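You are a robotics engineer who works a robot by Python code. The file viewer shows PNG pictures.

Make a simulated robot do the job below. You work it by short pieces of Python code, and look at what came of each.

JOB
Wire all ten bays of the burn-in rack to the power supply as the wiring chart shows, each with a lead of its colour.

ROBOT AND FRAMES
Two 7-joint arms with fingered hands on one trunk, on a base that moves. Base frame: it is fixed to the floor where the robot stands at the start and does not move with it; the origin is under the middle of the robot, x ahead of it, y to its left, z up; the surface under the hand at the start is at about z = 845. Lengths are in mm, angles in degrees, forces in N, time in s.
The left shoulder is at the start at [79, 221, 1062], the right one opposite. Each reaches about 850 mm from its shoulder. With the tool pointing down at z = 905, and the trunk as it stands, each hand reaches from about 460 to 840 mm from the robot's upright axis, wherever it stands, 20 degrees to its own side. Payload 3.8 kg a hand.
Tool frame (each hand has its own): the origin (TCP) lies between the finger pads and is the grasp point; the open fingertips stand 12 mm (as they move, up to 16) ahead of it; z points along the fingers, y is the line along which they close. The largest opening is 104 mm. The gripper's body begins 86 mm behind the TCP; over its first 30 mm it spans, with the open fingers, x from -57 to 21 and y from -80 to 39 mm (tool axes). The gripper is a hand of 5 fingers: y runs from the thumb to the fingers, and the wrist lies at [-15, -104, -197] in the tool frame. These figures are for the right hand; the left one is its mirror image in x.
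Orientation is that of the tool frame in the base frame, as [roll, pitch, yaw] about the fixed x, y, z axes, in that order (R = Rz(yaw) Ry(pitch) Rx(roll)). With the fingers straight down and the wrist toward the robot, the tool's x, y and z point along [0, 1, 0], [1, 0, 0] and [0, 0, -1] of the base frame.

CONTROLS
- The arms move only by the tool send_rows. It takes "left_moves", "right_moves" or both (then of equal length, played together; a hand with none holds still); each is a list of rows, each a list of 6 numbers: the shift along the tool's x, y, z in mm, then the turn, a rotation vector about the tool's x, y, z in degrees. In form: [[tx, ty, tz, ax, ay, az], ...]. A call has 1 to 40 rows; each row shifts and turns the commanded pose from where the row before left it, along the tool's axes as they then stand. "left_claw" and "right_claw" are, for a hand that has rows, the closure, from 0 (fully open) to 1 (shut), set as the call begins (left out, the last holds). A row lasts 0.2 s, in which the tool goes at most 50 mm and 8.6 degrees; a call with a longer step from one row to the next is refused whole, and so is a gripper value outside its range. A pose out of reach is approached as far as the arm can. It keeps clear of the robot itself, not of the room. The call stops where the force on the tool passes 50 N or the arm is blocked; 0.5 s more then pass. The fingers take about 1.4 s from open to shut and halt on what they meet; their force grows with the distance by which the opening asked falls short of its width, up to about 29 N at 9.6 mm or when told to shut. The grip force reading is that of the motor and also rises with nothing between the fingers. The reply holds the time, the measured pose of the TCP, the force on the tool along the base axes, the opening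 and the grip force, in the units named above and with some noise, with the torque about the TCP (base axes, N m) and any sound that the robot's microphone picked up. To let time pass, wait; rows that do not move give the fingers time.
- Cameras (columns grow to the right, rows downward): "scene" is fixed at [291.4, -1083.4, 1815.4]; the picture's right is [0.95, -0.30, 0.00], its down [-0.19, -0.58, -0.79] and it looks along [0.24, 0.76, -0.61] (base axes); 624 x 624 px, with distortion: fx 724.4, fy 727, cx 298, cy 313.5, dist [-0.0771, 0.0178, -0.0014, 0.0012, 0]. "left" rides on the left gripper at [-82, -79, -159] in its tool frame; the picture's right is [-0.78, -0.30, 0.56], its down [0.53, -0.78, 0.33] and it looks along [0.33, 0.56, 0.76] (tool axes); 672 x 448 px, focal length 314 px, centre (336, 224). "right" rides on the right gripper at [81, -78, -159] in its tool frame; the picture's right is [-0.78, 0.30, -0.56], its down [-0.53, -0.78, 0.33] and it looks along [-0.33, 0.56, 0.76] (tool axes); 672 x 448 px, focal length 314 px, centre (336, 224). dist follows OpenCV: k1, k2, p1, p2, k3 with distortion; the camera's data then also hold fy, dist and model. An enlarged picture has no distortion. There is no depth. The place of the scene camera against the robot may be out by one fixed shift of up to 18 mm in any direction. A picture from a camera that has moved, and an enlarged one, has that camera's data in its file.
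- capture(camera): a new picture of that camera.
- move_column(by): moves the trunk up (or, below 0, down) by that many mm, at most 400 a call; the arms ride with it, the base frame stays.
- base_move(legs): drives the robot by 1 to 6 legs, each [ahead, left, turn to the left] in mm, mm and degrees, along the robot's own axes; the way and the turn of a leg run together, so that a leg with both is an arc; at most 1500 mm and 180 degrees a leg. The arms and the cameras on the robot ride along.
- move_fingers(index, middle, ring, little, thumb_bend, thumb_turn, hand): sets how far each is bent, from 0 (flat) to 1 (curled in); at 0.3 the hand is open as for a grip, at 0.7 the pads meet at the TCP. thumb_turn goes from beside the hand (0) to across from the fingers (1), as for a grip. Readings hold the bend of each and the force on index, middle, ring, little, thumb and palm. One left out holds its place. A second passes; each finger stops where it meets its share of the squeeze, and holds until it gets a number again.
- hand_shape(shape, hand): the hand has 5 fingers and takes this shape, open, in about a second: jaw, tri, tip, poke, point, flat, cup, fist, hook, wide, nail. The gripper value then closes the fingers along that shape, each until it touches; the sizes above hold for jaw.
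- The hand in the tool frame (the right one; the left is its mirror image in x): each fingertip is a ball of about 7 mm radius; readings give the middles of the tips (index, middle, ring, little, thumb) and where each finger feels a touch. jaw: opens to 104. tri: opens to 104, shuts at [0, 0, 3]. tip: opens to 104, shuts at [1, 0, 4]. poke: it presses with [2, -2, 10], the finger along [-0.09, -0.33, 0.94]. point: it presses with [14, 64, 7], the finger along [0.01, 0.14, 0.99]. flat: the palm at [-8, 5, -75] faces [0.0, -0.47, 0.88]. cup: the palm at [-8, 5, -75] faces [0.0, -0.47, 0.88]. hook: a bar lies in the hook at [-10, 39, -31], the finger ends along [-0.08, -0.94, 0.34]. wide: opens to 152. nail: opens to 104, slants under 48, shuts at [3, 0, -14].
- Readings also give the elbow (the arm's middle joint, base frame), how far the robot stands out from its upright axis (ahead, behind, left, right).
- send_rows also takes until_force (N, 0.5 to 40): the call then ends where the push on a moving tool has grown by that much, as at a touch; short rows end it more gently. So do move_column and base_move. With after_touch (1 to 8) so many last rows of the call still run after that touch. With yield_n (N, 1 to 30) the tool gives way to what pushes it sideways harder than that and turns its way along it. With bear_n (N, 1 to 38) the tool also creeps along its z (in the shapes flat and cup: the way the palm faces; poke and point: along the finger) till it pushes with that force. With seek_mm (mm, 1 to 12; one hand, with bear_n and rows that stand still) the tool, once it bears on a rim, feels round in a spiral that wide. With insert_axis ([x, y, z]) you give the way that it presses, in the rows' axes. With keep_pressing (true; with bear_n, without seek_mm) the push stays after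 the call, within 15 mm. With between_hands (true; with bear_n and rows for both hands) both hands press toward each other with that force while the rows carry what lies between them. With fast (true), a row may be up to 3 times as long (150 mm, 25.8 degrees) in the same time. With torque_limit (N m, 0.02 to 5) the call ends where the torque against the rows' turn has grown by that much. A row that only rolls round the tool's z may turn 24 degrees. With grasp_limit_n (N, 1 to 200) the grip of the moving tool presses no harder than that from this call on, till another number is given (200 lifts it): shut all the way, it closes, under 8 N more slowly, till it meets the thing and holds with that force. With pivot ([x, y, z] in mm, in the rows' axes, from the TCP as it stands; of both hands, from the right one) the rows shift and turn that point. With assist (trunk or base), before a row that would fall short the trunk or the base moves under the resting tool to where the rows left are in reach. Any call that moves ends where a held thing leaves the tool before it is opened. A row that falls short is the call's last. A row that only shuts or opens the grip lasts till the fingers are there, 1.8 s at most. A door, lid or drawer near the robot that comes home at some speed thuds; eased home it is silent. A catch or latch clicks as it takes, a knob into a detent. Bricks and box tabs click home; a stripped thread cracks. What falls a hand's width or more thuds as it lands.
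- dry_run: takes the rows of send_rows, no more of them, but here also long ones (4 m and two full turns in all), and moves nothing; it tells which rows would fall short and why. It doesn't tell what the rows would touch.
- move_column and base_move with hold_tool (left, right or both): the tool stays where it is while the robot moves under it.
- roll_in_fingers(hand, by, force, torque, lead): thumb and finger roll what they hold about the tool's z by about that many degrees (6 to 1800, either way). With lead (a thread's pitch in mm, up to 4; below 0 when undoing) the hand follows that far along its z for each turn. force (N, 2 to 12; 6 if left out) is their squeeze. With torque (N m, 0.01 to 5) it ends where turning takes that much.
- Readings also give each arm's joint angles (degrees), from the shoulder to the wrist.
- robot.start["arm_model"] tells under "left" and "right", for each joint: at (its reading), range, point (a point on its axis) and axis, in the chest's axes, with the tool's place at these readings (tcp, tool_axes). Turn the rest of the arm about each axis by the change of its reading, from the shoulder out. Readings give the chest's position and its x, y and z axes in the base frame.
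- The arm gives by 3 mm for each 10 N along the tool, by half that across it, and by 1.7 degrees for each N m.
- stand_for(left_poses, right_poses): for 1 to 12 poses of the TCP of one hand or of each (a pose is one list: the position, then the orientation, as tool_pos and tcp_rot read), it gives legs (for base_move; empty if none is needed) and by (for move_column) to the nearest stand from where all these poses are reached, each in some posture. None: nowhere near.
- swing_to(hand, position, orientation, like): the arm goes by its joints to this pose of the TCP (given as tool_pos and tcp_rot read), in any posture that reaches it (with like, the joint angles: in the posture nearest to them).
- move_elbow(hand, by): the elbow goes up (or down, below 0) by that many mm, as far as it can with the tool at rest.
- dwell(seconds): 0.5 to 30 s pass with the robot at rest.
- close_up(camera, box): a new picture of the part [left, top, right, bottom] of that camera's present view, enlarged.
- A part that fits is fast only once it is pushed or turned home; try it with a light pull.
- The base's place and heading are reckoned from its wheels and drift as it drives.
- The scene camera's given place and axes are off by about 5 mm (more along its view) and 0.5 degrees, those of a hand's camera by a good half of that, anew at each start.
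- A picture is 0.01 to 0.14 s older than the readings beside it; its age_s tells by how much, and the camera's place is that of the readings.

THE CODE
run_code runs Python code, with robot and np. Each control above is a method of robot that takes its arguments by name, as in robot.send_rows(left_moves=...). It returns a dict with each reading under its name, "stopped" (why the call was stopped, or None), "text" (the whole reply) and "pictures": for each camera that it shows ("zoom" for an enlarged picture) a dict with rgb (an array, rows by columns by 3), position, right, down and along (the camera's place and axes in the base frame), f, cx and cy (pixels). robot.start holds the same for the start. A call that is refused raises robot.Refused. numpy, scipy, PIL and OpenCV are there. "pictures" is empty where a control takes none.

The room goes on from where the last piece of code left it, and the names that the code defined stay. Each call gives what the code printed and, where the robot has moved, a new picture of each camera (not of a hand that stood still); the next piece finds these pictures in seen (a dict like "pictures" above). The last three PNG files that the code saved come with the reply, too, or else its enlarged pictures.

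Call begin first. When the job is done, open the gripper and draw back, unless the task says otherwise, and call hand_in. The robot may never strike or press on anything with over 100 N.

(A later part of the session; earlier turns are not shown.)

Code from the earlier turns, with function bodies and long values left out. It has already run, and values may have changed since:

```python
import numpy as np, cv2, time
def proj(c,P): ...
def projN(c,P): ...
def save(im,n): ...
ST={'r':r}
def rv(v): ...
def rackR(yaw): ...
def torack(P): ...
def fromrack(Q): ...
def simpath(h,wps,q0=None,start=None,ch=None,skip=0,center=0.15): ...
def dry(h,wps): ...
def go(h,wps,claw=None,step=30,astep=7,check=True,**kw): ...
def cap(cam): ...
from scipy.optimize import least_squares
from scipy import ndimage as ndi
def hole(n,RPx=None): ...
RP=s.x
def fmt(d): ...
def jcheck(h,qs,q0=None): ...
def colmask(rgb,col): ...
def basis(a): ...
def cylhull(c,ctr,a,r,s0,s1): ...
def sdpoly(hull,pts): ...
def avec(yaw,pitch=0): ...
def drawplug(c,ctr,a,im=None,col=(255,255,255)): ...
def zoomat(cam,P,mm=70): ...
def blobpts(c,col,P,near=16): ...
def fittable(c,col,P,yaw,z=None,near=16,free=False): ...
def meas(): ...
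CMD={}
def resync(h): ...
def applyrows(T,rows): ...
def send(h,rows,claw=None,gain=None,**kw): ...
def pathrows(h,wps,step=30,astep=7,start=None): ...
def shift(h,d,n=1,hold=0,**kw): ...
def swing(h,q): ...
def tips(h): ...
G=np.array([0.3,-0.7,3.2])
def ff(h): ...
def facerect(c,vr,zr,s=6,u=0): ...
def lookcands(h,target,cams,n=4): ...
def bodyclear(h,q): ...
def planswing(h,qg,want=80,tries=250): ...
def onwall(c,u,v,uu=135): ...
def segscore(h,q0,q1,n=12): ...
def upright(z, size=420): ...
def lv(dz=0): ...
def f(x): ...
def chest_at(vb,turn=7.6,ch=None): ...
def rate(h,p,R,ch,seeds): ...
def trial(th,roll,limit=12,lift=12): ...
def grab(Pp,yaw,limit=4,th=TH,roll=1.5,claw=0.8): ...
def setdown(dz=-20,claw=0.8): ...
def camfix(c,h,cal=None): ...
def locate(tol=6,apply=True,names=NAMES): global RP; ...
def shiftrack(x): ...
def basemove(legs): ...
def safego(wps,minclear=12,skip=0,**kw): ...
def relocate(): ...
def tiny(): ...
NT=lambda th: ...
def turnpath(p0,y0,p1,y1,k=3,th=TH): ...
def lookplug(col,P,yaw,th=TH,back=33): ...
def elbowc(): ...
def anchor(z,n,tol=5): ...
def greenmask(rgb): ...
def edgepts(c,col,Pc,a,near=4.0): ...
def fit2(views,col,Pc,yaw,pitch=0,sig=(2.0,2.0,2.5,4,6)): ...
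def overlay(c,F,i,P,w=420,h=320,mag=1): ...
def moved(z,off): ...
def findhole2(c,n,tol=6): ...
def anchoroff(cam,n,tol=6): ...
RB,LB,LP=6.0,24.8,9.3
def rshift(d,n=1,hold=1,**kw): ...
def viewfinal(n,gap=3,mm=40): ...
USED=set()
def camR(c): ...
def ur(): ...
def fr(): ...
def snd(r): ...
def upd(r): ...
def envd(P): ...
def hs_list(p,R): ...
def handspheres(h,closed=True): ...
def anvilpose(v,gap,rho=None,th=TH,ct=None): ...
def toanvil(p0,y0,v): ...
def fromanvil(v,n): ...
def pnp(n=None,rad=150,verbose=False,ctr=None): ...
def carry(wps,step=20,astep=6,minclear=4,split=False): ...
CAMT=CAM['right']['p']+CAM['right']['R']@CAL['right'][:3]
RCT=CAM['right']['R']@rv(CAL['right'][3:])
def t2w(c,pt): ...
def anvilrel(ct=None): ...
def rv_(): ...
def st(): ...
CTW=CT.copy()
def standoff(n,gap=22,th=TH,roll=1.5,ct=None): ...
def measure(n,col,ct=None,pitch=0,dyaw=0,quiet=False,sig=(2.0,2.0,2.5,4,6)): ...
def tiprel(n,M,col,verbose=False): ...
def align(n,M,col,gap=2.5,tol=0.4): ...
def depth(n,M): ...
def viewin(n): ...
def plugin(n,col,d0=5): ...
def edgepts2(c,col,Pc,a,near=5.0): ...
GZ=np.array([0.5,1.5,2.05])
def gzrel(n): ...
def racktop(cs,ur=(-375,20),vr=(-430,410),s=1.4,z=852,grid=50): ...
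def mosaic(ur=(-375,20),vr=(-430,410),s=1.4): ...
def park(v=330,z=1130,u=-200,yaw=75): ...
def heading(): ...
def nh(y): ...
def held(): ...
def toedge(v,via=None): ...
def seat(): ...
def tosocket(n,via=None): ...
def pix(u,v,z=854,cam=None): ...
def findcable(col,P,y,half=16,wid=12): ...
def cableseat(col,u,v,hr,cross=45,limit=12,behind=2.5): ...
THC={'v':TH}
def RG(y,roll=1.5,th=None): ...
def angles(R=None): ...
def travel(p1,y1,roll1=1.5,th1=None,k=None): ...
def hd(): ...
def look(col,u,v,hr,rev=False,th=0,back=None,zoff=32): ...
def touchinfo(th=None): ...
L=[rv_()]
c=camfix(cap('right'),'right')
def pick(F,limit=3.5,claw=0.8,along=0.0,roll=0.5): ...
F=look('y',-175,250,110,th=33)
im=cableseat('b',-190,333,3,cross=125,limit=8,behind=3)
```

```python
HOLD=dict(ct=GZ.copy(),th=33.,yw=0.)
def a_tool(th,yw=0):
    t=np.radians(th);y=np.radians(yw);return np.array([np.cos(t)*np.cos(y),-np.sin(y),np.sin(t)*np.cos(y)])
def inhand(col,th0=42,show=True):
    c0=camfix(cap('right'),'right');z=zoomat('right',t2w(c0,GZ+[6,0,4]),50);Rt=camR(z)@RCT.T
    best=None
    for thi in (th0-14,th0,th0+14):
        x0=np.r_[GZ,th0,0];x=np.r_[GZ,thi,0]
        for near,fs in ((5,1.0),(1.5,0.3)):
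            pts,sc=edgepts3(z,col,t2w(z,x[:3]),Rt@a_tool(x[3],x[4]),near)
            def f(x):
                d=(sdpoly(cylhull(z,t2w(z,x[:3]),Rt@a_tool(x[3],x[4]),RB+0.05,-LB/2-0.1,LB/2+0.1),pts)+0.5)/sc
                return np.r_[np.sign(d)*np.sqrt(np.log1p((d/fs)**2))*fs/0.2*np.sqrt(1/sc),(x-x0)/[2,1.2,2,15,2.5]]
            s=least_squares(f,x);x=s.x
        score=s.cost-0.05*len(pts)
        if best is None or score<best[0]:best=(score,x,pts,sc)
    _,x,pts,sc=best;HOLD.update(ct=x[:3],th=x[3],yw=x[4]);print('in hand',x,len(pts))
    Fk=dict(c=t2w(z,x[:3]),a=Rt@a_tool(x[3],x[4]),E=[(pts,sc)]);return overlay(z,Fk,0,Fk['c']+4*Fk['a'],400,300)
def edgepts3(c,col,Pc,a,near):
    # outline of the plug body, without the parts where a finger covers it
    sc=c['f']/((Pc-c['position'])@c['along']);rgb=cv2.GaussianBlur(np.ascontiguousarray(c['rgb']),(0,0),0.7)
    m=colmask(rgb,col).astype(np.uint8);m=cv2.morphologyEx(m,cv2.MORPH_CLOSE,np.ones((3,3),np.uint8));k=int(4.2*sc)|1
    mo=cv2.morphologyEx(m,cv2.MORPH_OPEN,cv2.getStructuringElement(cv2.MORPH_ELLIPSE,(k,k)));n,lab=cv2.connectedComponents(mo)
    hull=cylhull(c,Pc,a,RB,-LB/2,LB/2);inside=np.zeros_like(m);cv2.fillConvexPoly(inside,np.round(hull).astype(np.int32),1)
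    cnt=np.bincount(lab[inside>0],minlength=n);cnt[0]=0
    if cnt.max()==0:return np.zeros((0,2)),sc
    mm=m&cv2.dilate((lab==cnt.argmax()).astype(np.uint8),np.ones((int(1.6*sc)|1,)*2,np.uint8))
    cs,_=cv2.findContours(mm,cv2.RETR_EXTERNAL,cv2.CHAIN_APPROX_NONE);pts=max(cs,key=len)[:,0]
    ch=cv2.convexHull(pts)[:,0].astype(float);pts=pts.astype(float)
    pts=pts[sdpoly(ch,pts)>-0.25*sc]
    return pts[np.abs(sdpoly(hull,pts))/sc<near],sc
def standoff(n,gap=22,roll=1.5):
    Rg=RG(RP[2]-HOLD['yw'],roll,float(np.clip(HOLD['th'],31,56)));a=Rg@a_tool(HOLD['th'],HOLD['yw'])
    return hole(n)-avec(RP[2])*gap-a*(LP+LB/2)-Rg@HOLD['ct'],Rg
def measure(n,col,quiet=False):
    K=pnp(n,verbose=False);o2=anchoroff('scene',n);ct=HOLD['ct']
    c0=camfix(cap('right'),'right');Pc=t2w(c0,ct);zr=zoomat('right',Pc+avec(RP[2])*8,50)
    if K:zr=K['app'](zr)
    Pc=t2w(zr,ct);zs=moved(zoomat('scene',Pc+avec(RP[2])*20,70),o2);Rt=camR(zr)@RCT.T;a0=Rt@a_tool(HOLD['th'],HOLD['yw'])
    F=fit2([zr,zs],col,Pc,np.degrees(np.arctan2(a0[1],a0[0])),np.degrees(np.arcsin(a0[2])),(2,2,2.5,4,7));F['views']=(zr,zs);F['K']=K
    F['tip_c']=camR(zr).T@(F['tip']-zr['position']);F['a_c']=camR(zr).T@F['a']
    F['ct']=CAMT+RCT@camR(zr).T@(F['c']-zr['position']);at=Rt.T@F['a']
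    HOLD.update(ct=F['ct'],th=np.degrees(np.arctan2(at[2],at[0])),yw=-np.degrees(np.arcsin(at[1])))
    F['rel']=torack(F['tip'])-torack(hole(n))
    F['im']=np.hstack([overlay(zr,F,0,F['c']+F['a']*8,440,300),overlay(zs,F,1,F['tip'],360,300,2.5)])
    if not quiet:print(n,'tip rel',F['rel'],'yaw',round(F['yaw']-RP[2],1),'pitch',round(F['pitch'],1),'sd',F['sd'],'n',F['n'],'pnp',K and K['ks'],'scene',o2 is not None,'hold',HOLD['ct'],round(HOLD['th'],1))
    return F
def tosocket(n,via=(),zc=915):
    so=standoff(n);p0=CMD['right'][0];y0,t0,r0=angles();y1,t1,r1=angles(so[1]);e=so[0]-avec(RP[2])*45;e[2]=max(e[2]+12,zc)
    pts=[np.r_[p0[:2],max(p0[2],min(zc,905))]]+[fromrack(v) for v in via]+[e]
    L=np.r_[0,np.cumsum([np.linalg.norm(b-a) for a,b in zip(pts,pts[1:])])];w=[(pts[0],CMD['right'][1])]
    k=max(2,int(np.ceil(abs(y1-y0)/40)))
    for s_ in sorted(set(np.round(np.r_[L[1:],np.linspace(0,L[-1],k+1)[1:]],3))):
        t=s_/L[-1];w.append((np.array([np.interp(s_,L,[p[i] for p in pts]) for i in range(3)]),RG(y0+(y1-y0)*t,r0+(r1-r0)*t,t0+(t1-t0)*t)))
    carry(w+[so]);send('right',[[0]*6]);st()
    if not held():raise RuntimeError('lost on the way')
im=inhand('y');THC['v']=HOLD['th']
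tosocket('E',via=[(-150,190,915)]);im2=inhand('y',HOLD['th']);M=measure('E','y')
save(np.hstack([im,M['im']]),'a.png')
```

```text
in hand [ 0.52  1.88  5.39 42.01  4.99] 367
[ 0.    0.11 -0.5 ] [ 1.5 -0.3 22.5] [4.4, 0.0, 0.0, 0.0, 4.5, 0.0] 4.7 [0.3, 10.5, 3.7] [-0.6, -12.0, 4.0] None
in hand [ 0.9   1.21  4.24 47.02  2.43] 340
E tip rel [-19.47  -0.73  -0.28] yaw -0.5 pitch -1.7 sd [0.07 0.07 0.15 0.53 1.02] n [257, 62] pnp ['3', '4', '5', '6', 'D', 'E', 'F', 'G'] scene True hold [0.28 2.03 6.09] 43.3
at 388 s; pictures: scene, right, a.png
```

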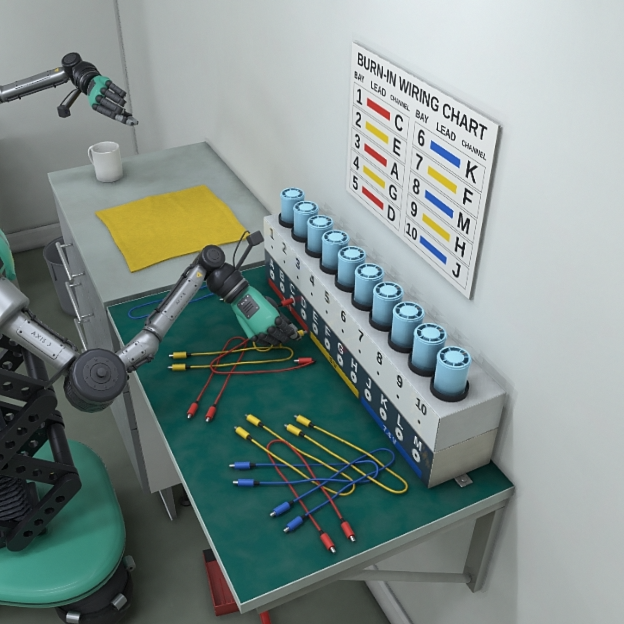

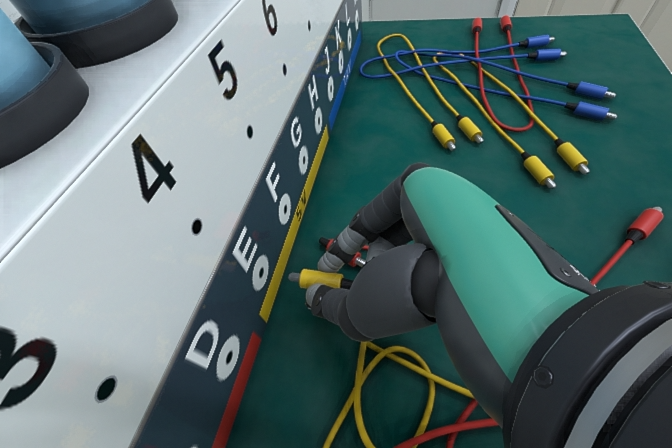

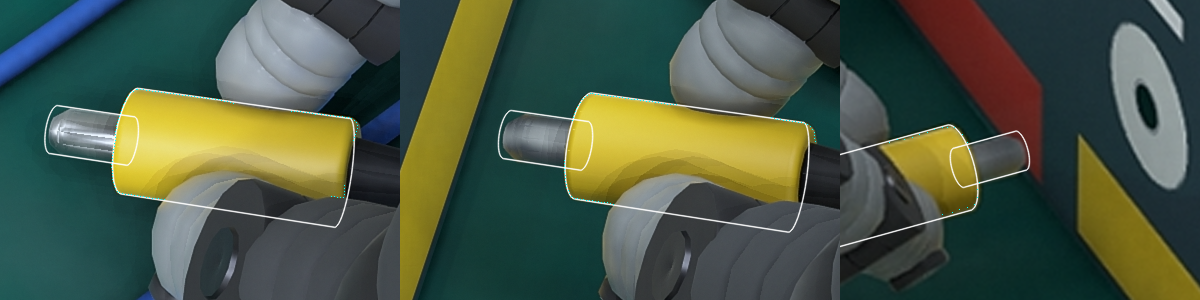

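```python
def align(n,M,col,gap=3.2,tol=0.5):
    a=M['a'];w=np.degrees(np.cross(a,avec(RP[2])));p,R=CMD['right'];tipw=p+R@(M['ct'])+a*(LB/2+LP);Rn,pn=R,p
    if np.linalg.norm(w)>2.5:
        w*=min(1,14/np.linalg.norm(w));Rn=rv(w)@R
        if angles(Rn)[1]<30:
            y_,t_,r_=angles(Rn);Rn=RG(y_,r_,30)
        pn=tipw+Rn@R.T@(p-tipw)
    pn=pn+rackR(RP[2])@np.array([-gap-2.5-M['rel'][0],-M['rel'][1],-M['rel'][2]])
    go('right',[(pn,Rn)],step=10,astep=4,check=False);send('right',[[0]*6]);log=[]
    for i in range(7):
        rel=tiprel(n,M,col)
        if rel is None:
            rshift([-2.5,0,0],hold=1);log.append('none');continue
        log.append(np.round(rel,1).tolist())
        if np.hypot(rel[1],rel[2])<tol+0.05*i and rel[0]>-gap-2.0:break
        g=0.9 if i==0 else 0.6
        rshift([max(0,-gap-0.5-rel[0]),-g*rel[1],-g*rel[2]],hold=1)
    print('align',log);return rel
def firstpush(n,M,col,rel,limit=10):
    send('right',[[0]*6],claw=1.0,grasp_limit_n=limit)
    r=rshift([-rel[0]+4.0,-0.5*rel[1],-0.5*rel[2]],n=5,hold=2,until_force=5.5);log=[]
    for i in range(4):
        x,im,c_=plugin(n,col,4);log.append((np.round(fr(),1).tolist(),np.round(x,1).tolist()))
        if not held() or fr()[0]<-5.5 or x[0]>4.4:break
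        r=rshift([1.8,0,0],n=1,hold=2)
    print('push',log);st();return x,im,c_
rel=align('E',M,'y');x,im,c_=firstpush('E',M,'y',rel)
save(np.hstack([im,viewin('E')[:,420:]]),'a.png')
```

```text
align [[-5.7, -0.3, -0.0], [-4.0, -1.4, 0.4], [-3.1, 0.1, -0.1]]
push [([-3.0, -0.3, 0.4], [3.3, 0.9, 3.3]), ([-4.7, -0.6, 0.5], [4.2, 1.5, 3.0]), ([-6.2, -0.4, 0.6], [4.8, 3.2, 1.9])]
[-6.24 -0.36  0.64] [ 0.8  2.1 20.1] [10.6, 0.1, 0.0, 0.1, 10.5, 0.1] 3.8 [0.3, 10.5, 3.7] [-0.7, -9.6, 2.5] None
at 395 s; pictures: scene, right, a.png
```

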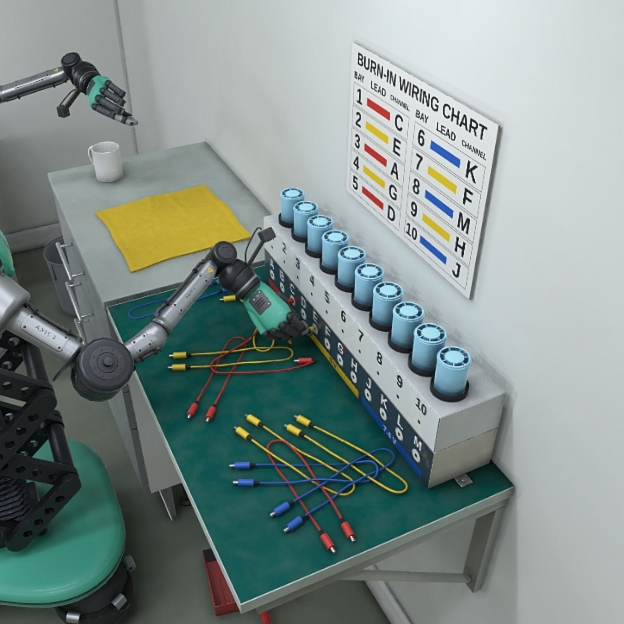

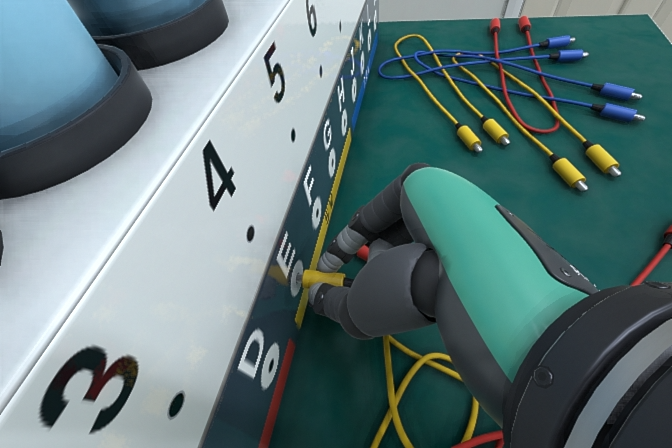

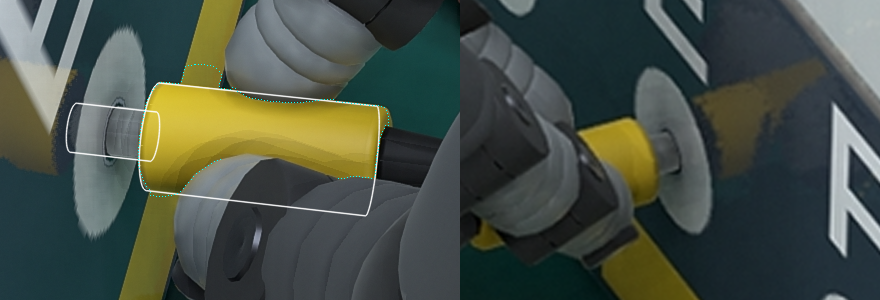

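```python
SND=[]
def upd(r):
    if 'right_tool_pos' in r or 'left_tool_pos' in r:
        d=dict(ST['r'])
        for k in ('right_mean force','right_touch'):d.pop(k,None)
        d.update(r);ST['r']=d
    s=snd(r)
    if s:print('SOUND',s);SND.append((r.get('time_s'),s))
    return r
DONE={}
def finish(n,col):
    USED.add(n);THC['v']=angles()[1]
    rshift([max(-3,0.3*fr()[0]),0,0],hold=0,grasp_limit_n=4);send('right',[[0]*6]*2,claw=0.83)
    x,im,c_=plugin(n,col,4.8);cr=torack(c_)-torack(hole(n));print('released',x,cr)
    if x[0]<2.5 or np.hypot(cr[1],cr[2])>4: save(im,'a.png');raise RuntimeError('plug not in')
    tg=np.array([cr[0]-3.5,0.5*cr[1],0.5*cr[2]])
    for i in range(4):
        g=gzrel(n)
        if abs(g[0]-tg[0])<1.5 and np.hypot(*(g-tg)[1:])<0.8:break
        rshift((tg-g)*(0.95 if i==0 else 0.6),hold=1)
    send('right',[[0]*6]*5,claw=1.0,grasp_limit_n=27);st();n0=len(SND);log=[];tot=0
    for i in range(9):
        d=5 if i==0 else 2.2;f=fr();r=rshift([d,np.clip(0.2*f[1],-1,1),np.clip(0.2*f[2],-1,1)],n=2,hold=2);log.append(np.round(fr(),1).tolist())
        if any('snap' in str(s) for s in SND[n0:]) or r['stopped'] or fr()[0]<-21 or not held():break
    snap=any('snap' in str(s) for s in SND[n0:]);x,im,c_=plugin(n,col,8);print('final',log,'snap',snap,'depth',x,gzrel(n))
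    rshift([0.5*fr()[0]-1.5,0,0],n=2,hold=2)
    for i in range(3):
        if fr()[0]>1.5:break
        rshift([-1.5,0,0],hold=2)
    pull=fr()[0];send('right',[[0]*6]*2,claw=0.82,grasp_limit_n=4);x,im,c_=plugin(n,col,8.3);print('pull',round(pull,1),'then',x)
    out=np.hstack([im,viewin(n)[:,420:]]);DONE[n]=(col,snap,round(x[0],1))
    rshift([-8,0,22],n=2,hold=0);rshift([-50,0,40],n=2,hold=0);return out
im=finish('E','y');park(v=420,z=1180);save(im,'a.png');save(mosaic(vr=(-100,410)),'b.png')
```

```text
released [ 4.58 -1.16  2.74] [-17.09   0.39  -0.93]
[-0.42 -0.05 -0.04] [-1.  -1.4 21.8] [10.9, 0.0, 0.0, 0.0, 10.0, 0.0] 9.1 [2.0, 9.8, 4.2] [-0.1, -12.0, 2.0] None
SOUND ['heard: snap']
final [[-6.4, -0.5, 0.1], [-9.6, -0.2, 0.2], [-9.6, -0.9, -0.2]] snap True depth [8.61 4.83 1.3 ] [-14.95  -0.57  -0.41]
pull 1.6 then [9.21 3.95 3.56]
at 413 s; pictures: scene, right, a.png, b.png
```

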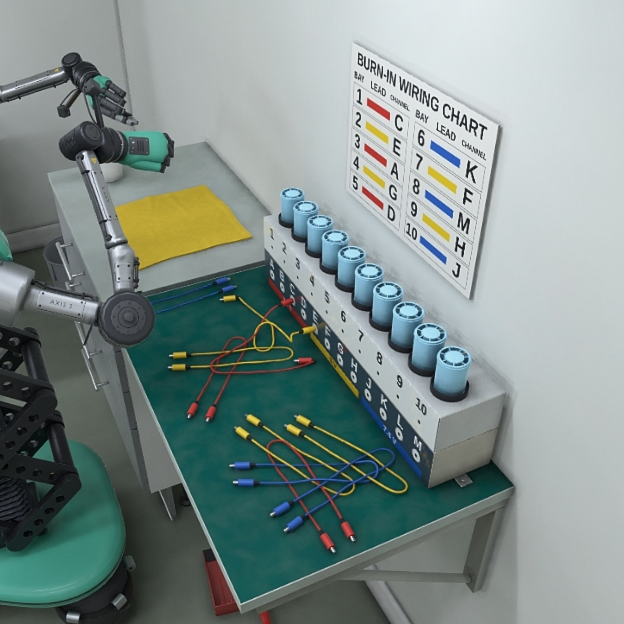

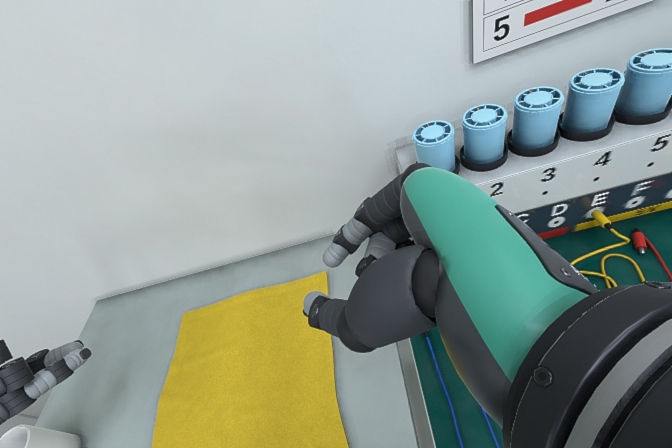

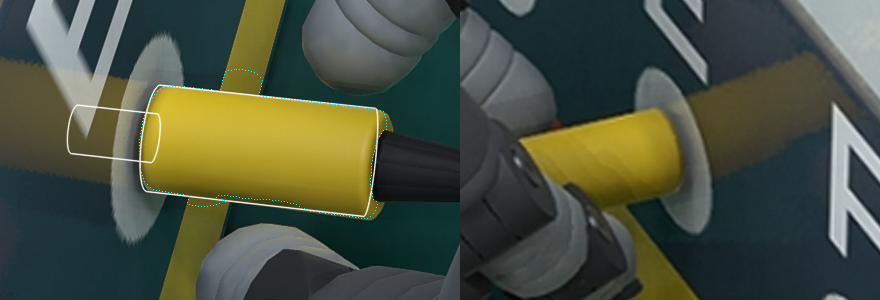

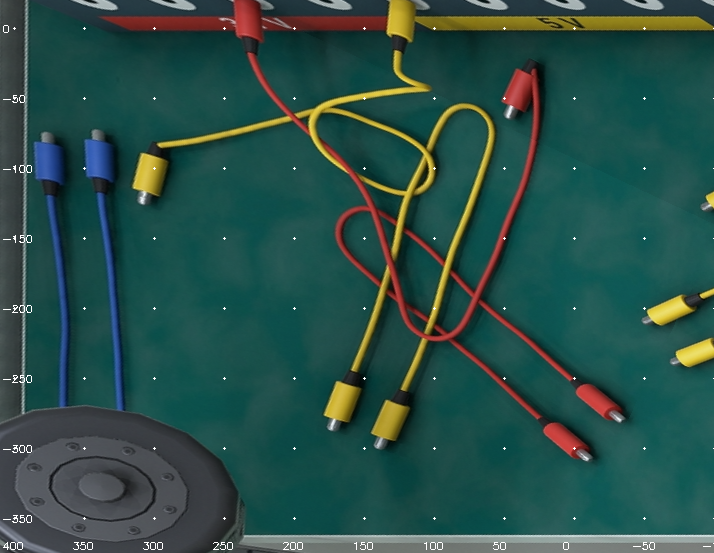

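```python
def nh(y): return (y+75)%360-75
def place(u,v,hr,rev=False,lift=10,via=(),th=None):
    y=nh(hr+RP[2]+(180 if rev else 0));th=angles()[1] if th is None else th;Rg=RG(y,0.5,th);z=CMD['right'][0][2]+lift-10
    p=fromrack([u,v,0])-np.r_[(Rg@G)[:2],0];p[2]=z;y0,t0,r0=angles()
    w=[(fromrack(q),RG(y0+(y-y0)*(i+1)/(len(via)+1),0.5,th)) for i,q in enumerate(via)]
    w=w+[(p,Rg)] if via else travel(p,y,0.5,th)
    carry(w,step=15,astep=5,minclear=0)
    ok=held();shift('right',[0,0,861.5-CMD['right'][0][2]],n=2);shift('right',[0,0,-6],n=4,until_force=1.5)
    send('right',[[0]*6]*2,claw=0.8);shift('right',[0,0,35],n=2);return ok
p1=fromrack([-45,41,857]);p2=fromrack([-120,15,868])
for y2 in (-60,-50):
    w=travel(p1+[0,0,80]-30*avec(-12),-12)+[(p1,RG(-12)),(p2,RG(y2+RP[2]))]
    print(y2,simpath('right',w,skip=4),dry('right',w)['text'][:250])
```

```text
-60 {'err': 0.0, 'clear': 5, 'marg': 2, 'armarm': 212, 'jump': 23, 'q': array([  52.,  -11.,   17.,   68.,  -70., -110.,  132.])} every row is in reach
right fingertips at the last pose, as now bent (base frame): [[560.0, -86.0, 864.0], [554.0, -46.0, 903.0], [545.0, -30.0, 901.0], [538.0, -19.0, 900.0], [587.0, -66.0, 866.0]]
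-50 {'err': 0.0, 'clear': 5, 'marg': 2, 'armarm': 212, 'jump': 22, 'q': array([  44.,   -6.,    9.,   78.,  -61., -109.,  125.])} every row is in reach
right fingertips at the last pose, as now bent (base frame): [[562.0, -88.0, 864.0], [549.0, -49.0, 903.0], [538.0, -35.0, 901.0], [529.0, -26.0, 900.0], [585.0, -63.0, 866.0]]
at 413 s; pictures: scene
```

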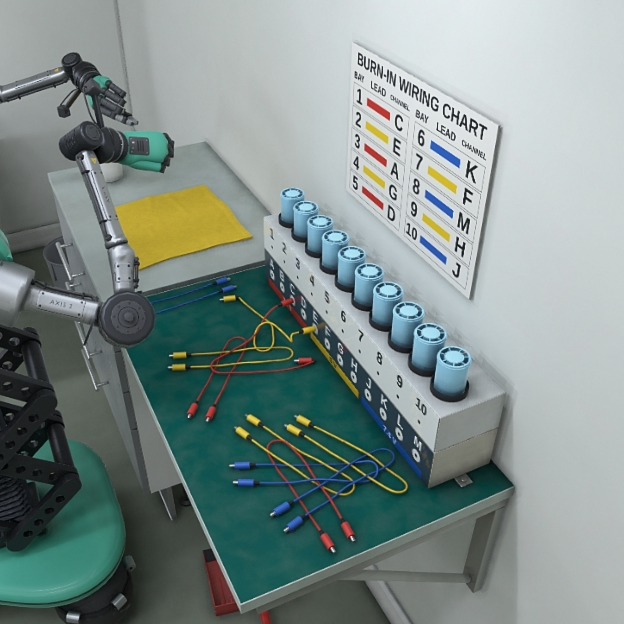

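```python
_envd0=envd
def envd(P):
    d=_envd0(P);Q=torack(P)
    for n in USED:
        if n==ACTIVE.get('n'):continue
        h=torack(hole(n));t=np.clip(Q[...,0],-30,0);d=np.minimum(d,np.sqrt((Q[...,0]-t)**2+(Q[...,1]-h[1])**2+(Q[...,2]-h[2])**2)-6)
    return d
ACTIVE={}
F=look('r',-45,41,160,rev=True,th=33);save(F['im'],'a.png');print(hs_list(F['p']+[0,0,4],RG(F['y'])))
```

```text
look [-46.26  37.45 853.  ] hand heading -23.8 inl 0.66
[-1, 0, 17, 11, 35, 67, 56, 37, 5, 10, 16, 8, 11, 34, 46, 52, 64, 61, 18]
at 416 s; pictures: scene, right, a.png
```

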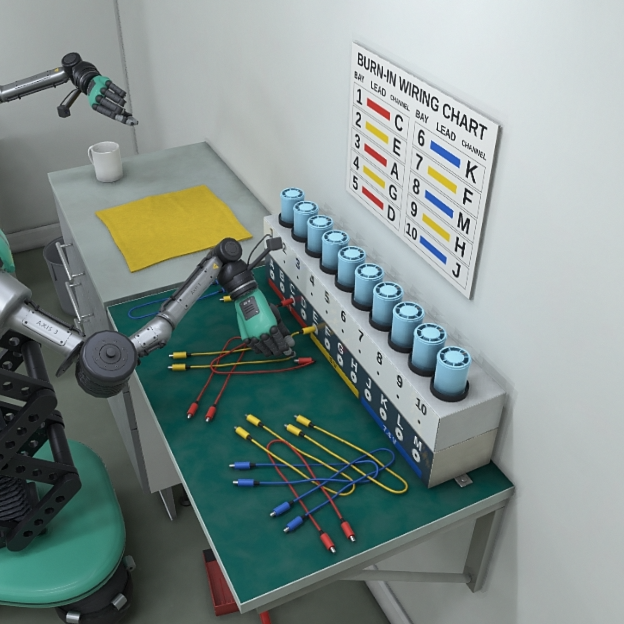

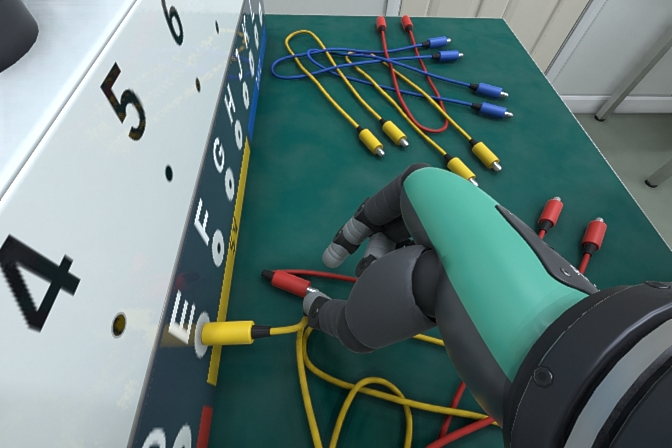

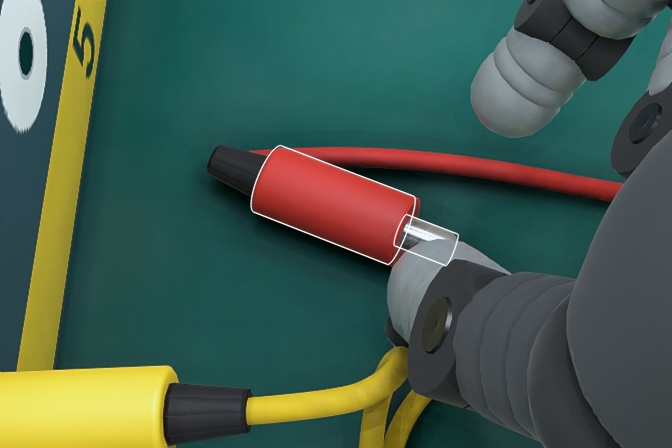

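```python
pick(F,claw=0.78,along=3);im0=rv_()
ok=place(-120,15,122,rev=True);print(ok)
F=look('r',-120,15,122,th=33);save(np.hstack([im0,F['im'][74:374]]),'a.png')
```

```text
down z 856.8 [2.4, 0.0, 0.1, 0.0, 1.1, 0.0]
[ 0.82 -0.62  0.3 ] [ 3.2  2.9 19.6] [5.9, 0.0, 0.1, 0.0, 5.8, 0.0] 0.1 [1.7, 3.9, 3.8] [-0.9, -15.7, 3.7] None
True
look [-120.05   19.74  853.  ] hand heading 125.6 inl 0.74
at 435 s; pictures: scene, right, a.png
```

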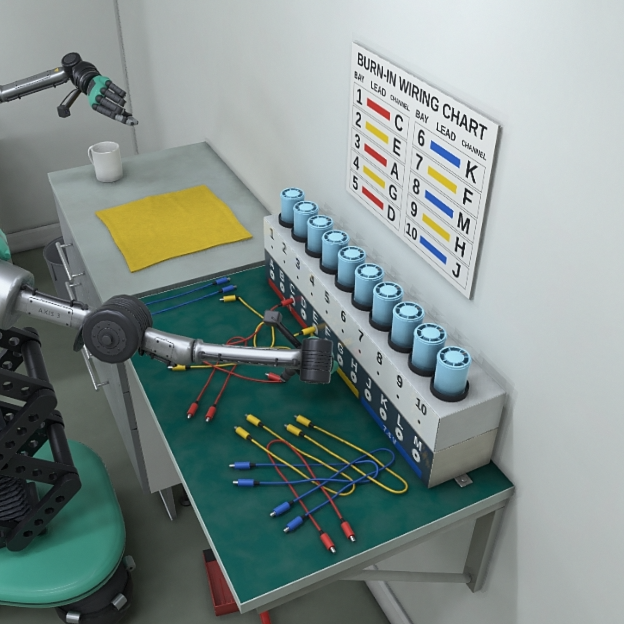

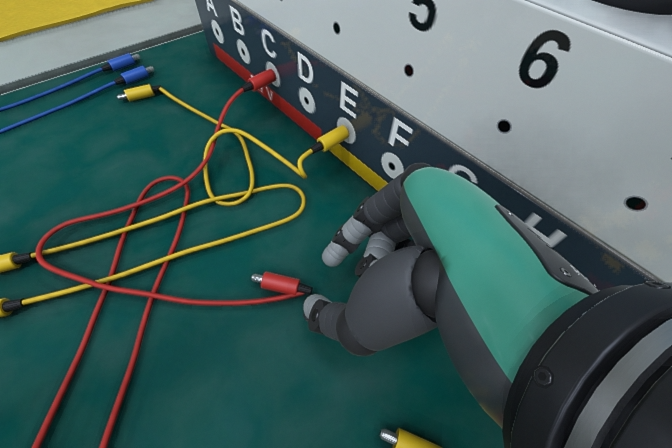

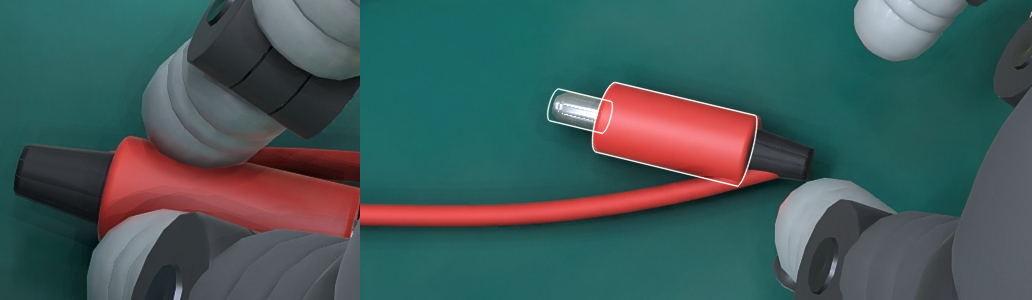

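```python
c=camfix(cap('right'),'right')
def cab(p,q,z=850):
    a,b=pix(*p,z),pix(*q,z);m=(a+b)/2;return m[0],m[1],np.degrees(np.arctan2(*(b-a)[[1,0]]))
cu,cv_,ch_=cab((270,227),(215,240));print(cu,cv_,ch_)
def cableseat(col,u,v,hr,cross=45,limit=8,behind=2.5,hover=True):
    P=fromrack([u,v,850.5]);yc=hr+RP[2];y=nh(yc+cross)
    w=travel(P+[0,0,18]-38*avec(y)-RG(y,0.5)@CTW,y,0.5);carry(w,step=15,astep=5,minclear=0);send('right',[[0]*6])
    if not held():raise RuntimeError('lost on the way')
    d,y2,im=findcable(col,P,yc,half=12)
    if d is None: save(im,'a.png');raise RuntimeError('cable not found')
    p,R=CMD['right'];campos=p+R@CAMT;Pw=campos+d;Rg=R;print('cable',torack(Pw),round(y2-RP[2],1))
    tgt=np.r_[Pw[:2],0]-np.r_[(Rg@CTW)[:2],0]+behind*avec(y);tgt[2]=864.5
    go('right',[(np.r_[tgt[:2],p[2]],Rg),(tgt,Rg)],step=12,astep=5,check=False)
    r=shift('right',[0,0,-7],n=5,until_force=1.5);zc=r['right_tool_pos'][2];log=[(zc,round(float(fr()[2]),1))];im1=rv_()
    for i in range(6):
        r=shift('right',[0,0,-1.8],n=1,hold=2,grasp_limit_n=1.5);t=touchinfo();log.append((r['right_tool_pos'][2],round(float(fr()[2]),1),None if t is None else t.tolist()[:2]))
        if r['stopped']:break
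        if fr()[2]>7:break
    print(log);im2=rv_()
    send('right',[[0]*6]*2,claw=1.0,grasp_limit_n=5);shift('right',[0,0,16],n=3);send('right',[[0]*6]*2,claw=1.0,grasp_limit_n=limit)
    if not held():raise RuntimeError('lost at seating')
    im3=inhand(COL['c']);THC['v']=HOLD['th'];st();print('offset',round(float((HOLD['ct']-GZ)@NT(HOLD['th'])),1))
    return np.hstack([cv2.resize(im,(120,300)),im1,im2,im3])
COL={'c':'r'}
pick(F,claw=0.78,along=-1.5);im0=rv_()
im=cableseat('y',cu,cv_,ch_,cross=-52);save(im,'a.png')
```

```text
-117.57004374070118 75.575130664054 156.4802201438826
down z 857.3 [0.0, 0.0, 0.0, 0.0, 2.3, 0.0]
[ 1.24  0.23 -0.1 ] [ 3.3  2.1 20.6] [3.9, 0.0, 0.0, 0.0, 4.1, 0.0] 0.0 [2.7, 9.0, 5.0] [-0.1, -11.6, 3.8] None
cable [-117.78   75.8   850.03] 162.5
[(861.0, 0.6), (860.5, 2.2, [0.4, 1.9]), (860.0, 3.8, [2.4, 2.4]), (859.0, 5.6, [2.5, 1.6]), (857.5, 7.7, [1.0, 0.8])]
Traceback (most recent call last):
  File "code84", line 27, in <module>
    im=cableseat('y',cu,cv_,ch_,cross=-52);save(im,'a.png')
  File "code84", line 22, in cableseat
    if not held():raise RuntimeError('lost at seating')
                  ^^^^^^^^^^^^^^^^^^^^^^^^^^^^^^^^^^^^^
RuntimeError: lost at seating
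at 451 s; pictures: scene, right, 2045_zoom.png, 2048_zoom.png, 2053_zoom.png
```

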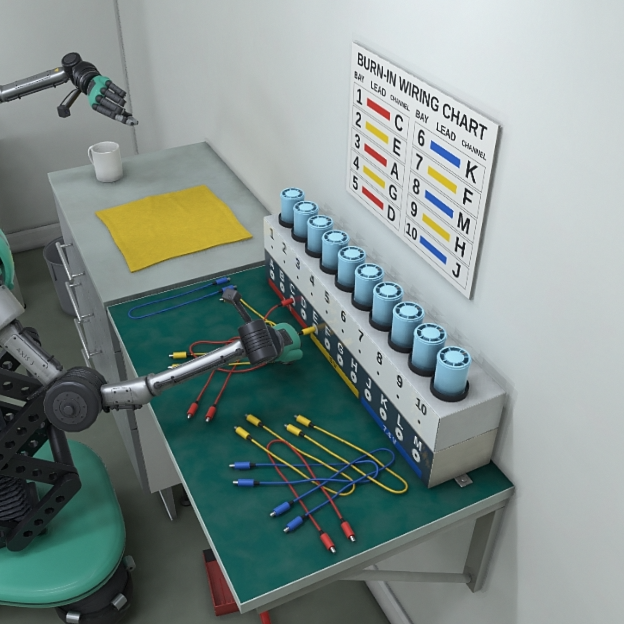

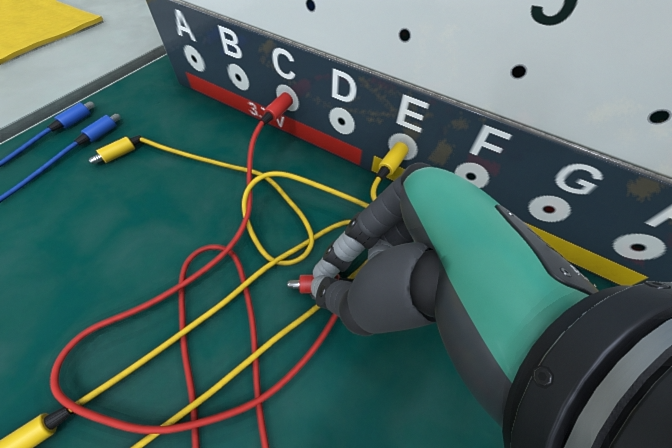

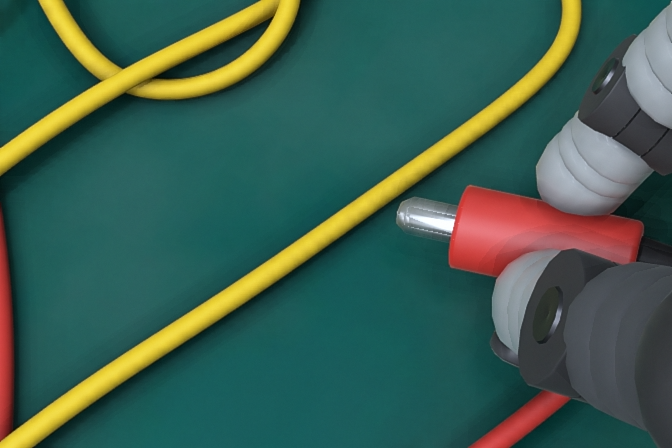

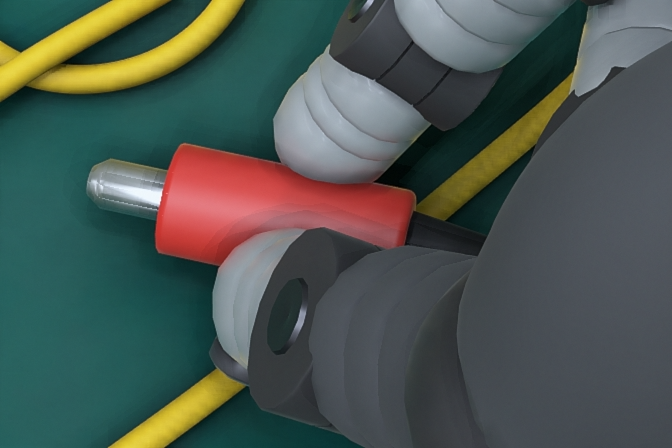

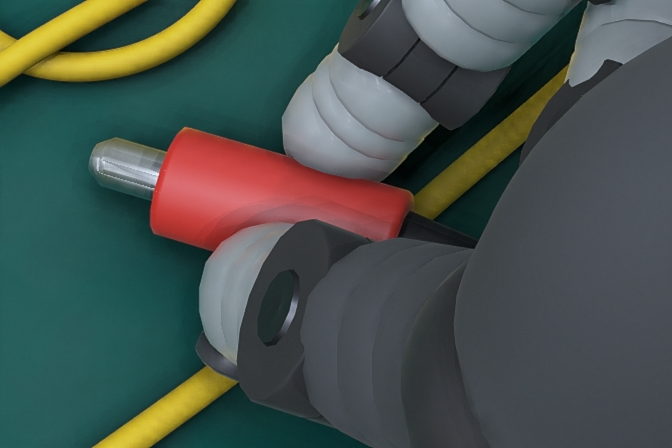

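```python
send('right',[[0]*6]*2,claw=0.8)
c=camfix(cap('right'),'right');pa=pix(312,287,856);print(pa)
F=look('r',pa[0],pa[1],hd()-RP[2],th=33);save(F['im'],'a.png')
```

```text
[-121.14   85.52  856.  ]
look [-106.37   87.    853.  ] hand heading 117.0 inl 0.91
at 454 s; pictures: scene, right, a.png
```

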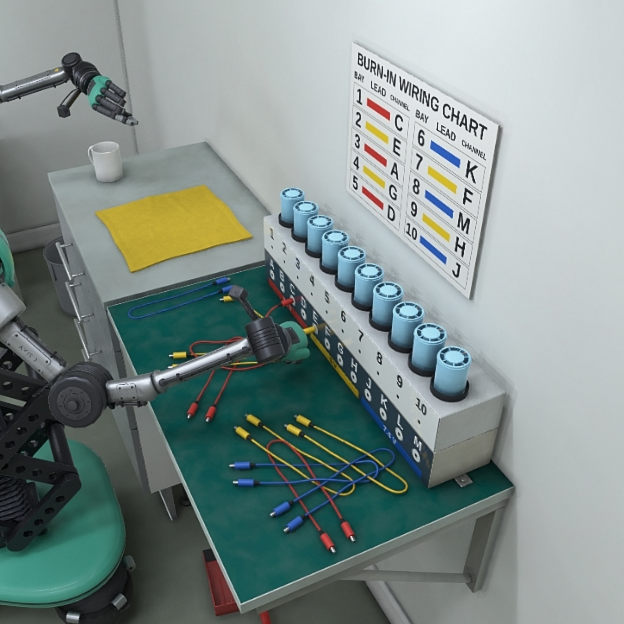

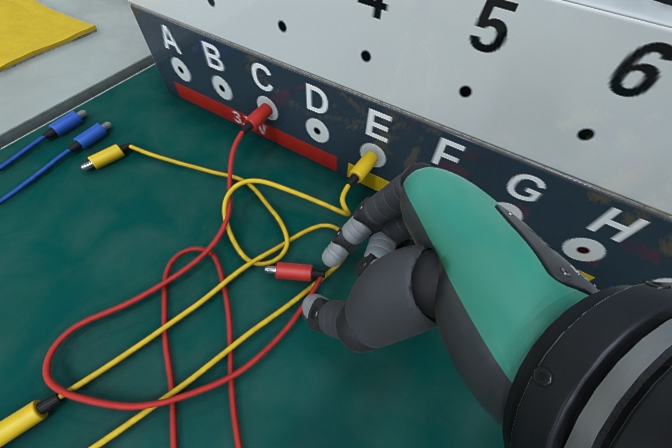

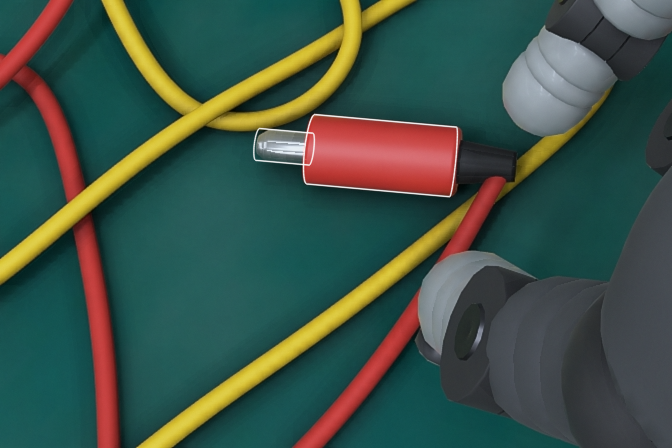

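```python
def nailplan(F,col):
    z=F['c'];y=F['y'];a=avec(y);b=np.cross([0,0,1.],a);s=4;P=np.r_[F['p0'][:2],850.]
    A,B=np.meshgrid(np.arange(25,-25,-1/s),np.arange(-35,35,1/s));W=P+A[...,None]*a+B[...,None]*b
    u,v=projN(z,W);m=(colmask(z['rgb'],'r')|colmask(z['rgb'],'y')|colmask(z['rgb'],'b')).astype(np.uint8)
    own=np.zeros_like(m);cv2.fillConvexPoly(own,np.round(cylhull(z,F['p0'],a,RB+0.7,-LB/2-0.8,LB/2+0.8)).astype(np.int32),1);m[own>0]=0
    m=cv2.morphologyEx(m,cv2.MORPH_OPEN,np.ones((5,5),np.uint8));ob=cv2.remap(m,u,v,cv2.INTER_NEAREST)>0
    D=ndi.distance_transform_edt(~ob)/s if ob.any() else np.full(ob.shape,20.);best=None
    for al in (0,-1.5,1.5,-3,3,-4.5):
      for w in (20,18,16.5,23,26,29):
        for sh in (0,-1.5,1.5,-3,3):
            if w/2-abs(sh)<8.2:continue
            c=20;between=0
            for sg in (1,-1):
                lat=sh+sg*(w/2+8.5);zone=(A>al-1)&(A<al+6)&(np.abs(B-lat)<1.6);c=min(c,D[zone].min())
                between+=ob[(A>al-2)&(A<al+6)&(sg*B>11)&(sg*B<sg*lat)].sum()/s/s>3
            sc=min(c,3.5)-0.8*between-0.12*abs(al)-0.04*abs(w-20)-0.12*abs(sh)
            if best is None or sc>best[0]:best=(sc,al,w,sh,c,between)
    _,al,w,sh,c,btw=best;im=F['im']
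    for sg in (1,-1):
        q=[proj(z,P+(al+i)*a+(sh+sg*(w/2+8.5)+j)*b) for i,j in ((-1,-1.6),(6,-1.6),(6,1.6),(-1,1.6))];cv2.polylines(im,[np.round(q).astype(np.int32)],True,(255,0,255),1)
    print('nails: along',al,'open',w,'shift',sh,'clear',round(c,1),'between',btw);F['plan']=(al,w,sh,c)
_look=look
def look(col,u,v,hr,rev=False,th=33,**kw):
    F=_look(col,u,v,hr,rev=rev,th=th,**kw);z=F['c'];F['p0']=np.array([F['x'][0],F['x'][1],853.]);nailplan(F,col);COL['c']=col;return F
def pick(F,limit=3.5,roll=0.5,lift=12):
    al,w,sh,c=F['plan'];claw=0.7+(31.5-w)/100.
    y=F['y'];th=F['th'];THC['v']=th;Rg=RG(y,roll,th);a=avec(y);Pc=np.array([F['p'][0],F['p'][1],855.5 if th>15 else 854.5])+al*a+sh*np.cross([0,0,1.],a)
    Gp=np.array([0.3,0.6,3.2])
    go('right',[(Pc+[0,0,22]-Rg@Gp,Rg),(Pc+[0,0,5]-Rg@Gp,Rg)],claw=claw)
    r=shift('right',[0,0,-12],n=8,until_force=2.5);r=shift('right',[0,0,-1.5],n=1,hold=1)
    z0=r['right_tool_pos'][2];print('down z',z0,r['right_finger forces'])
    if z0>859.8: raise RuntimeError('fingers stand on something')
    if sh: shift('right',-sh*np.cross([0,0,1.],a),n=1,claw=1.0,grasp_limit_n=limit)
    r=send('right',[[0]*6]*4,claw=1.0,grasp_limit_n=limit)
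    r=shift('right',[0,0,lift],n=3,hold=0);st()
    if not held():raise RuntimeError('not held')
def cableseat(col,u,v,hr,cross=33,limit=8,behind=2.5):
    P=fromrack([u,v,850.]);yc=hr+RP[2];y=nh(yc+cross);Rg=RG(y,0.5);t=P+behind*avec(y)-Rg@GZ;t[2]=869.5
    carry(travel(t,y,0.5),step=15,astep=5,minclear=0);send('right',[[0]*6])
    if not held():raise RuntimeError('lost on the way')
    d,y2,im=findcable(col,P,yc,half=36,wid=9)
    if d is None: save(im,'a.png');raise RuntimeError('cable not found')
    p,R=CMD['right'];Pw=p+R@CAMT+d;bc=np.cross([0,0,1.],avec(y2));pin=p+R@GZ-behind*avec(y);e=(Pw-pin)@bc;print('cable off',round(e,1),'heading',round(y2-RP[2],1))
    shift('right',e*bc+[0,0,863.5-p[2]],n=2)
    r=shift('right',[0,0,-6],n=4,until_force=1.5);zc=r['right_tool_pos'][2];log=[(zc,round(float(fr()[2]),1))];im1=rv_()
    for i in range(7):
        r=shift('right',[0,0,-1.8],n=1,hold=2,grasp_limit_n=1.5);t=touchinfo();log.append((r['right_tool_pos'][2],round(float(fr()[2]),1),None if t is None else t.tolist()[:2]))
        if r['stopped']:break
        if fr()[2]>7.5:break
    print(log);im2=rv_();ims=[cv2.resize(im,(200,300)),im1,im2]
    send('right',[[0]*6]*2,claw=1.0,grasp_limit_n=4);shift('right',[0,0,14],n=3)
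    if not held():save(np.hstack(ims),'a.png');raise RuntimeError('lost at seating')
    im3=inhand(COL['c']);THC['v']=HOLD['th'];off=float((HOLD['ct']-GZ)@NT(HOLD['th']));t=touchinfo()
    send('right',[[0]*6]*2,claw=1.0,grasp_limit_n=limit if t is not None and t[:2].mean()<1.4 else 4.5);st();print('offset',round(off,1))
    return np.hstack(ims+[im3])
F['p0']=np.array([F['x'][0],F['x'][1],853.]);nailplan(F,'r');im0=F['im'][50:350,200:560]
pick(F)
im=cableseat('y',-122,77,162,cross=-33);save(np.hstack([im0,im]),'a.png')
```

```text
nails: along 0 open 16.5 shift 0 clear 2.0 between 0
down z 857.8 [0.4, 0.0, 0.1, 0.1, 2.4, 0.0]
[ 0.99 -0.13  0.4 ] [ 2.3  3.4 20.7] [3.7, 0.0, 0.1, 0.0, 3.7, 0.0] 5.0 [1.0, 8.7, 3.7] [0.3, -12.0, 2.3] None
cable off 3.3 heading 159.3
[(860.9, 0.8), (858.4, 2.0, [2.7, 1.8]), (858.2, 3.6, [2.3, 1.7]), (857.1, 6.2, [0.2, 2.9]), (857.0, 8.6, [1.1, 5.8])]
in hand [ 0.53  0.24  4.74 35.17  0.09] 370
[ 0.36 -0.16 -0.08] [ 2.1  1.9 20.7] [3.9, 0.0, 0.0, 0.0, 4.0, 0.0] 2.9 [1.5, 9.1, 4.9] [0.0, -11.6, 3.0] None
offset 2.2
at 470 s; pictures: scene, right, a.png
```

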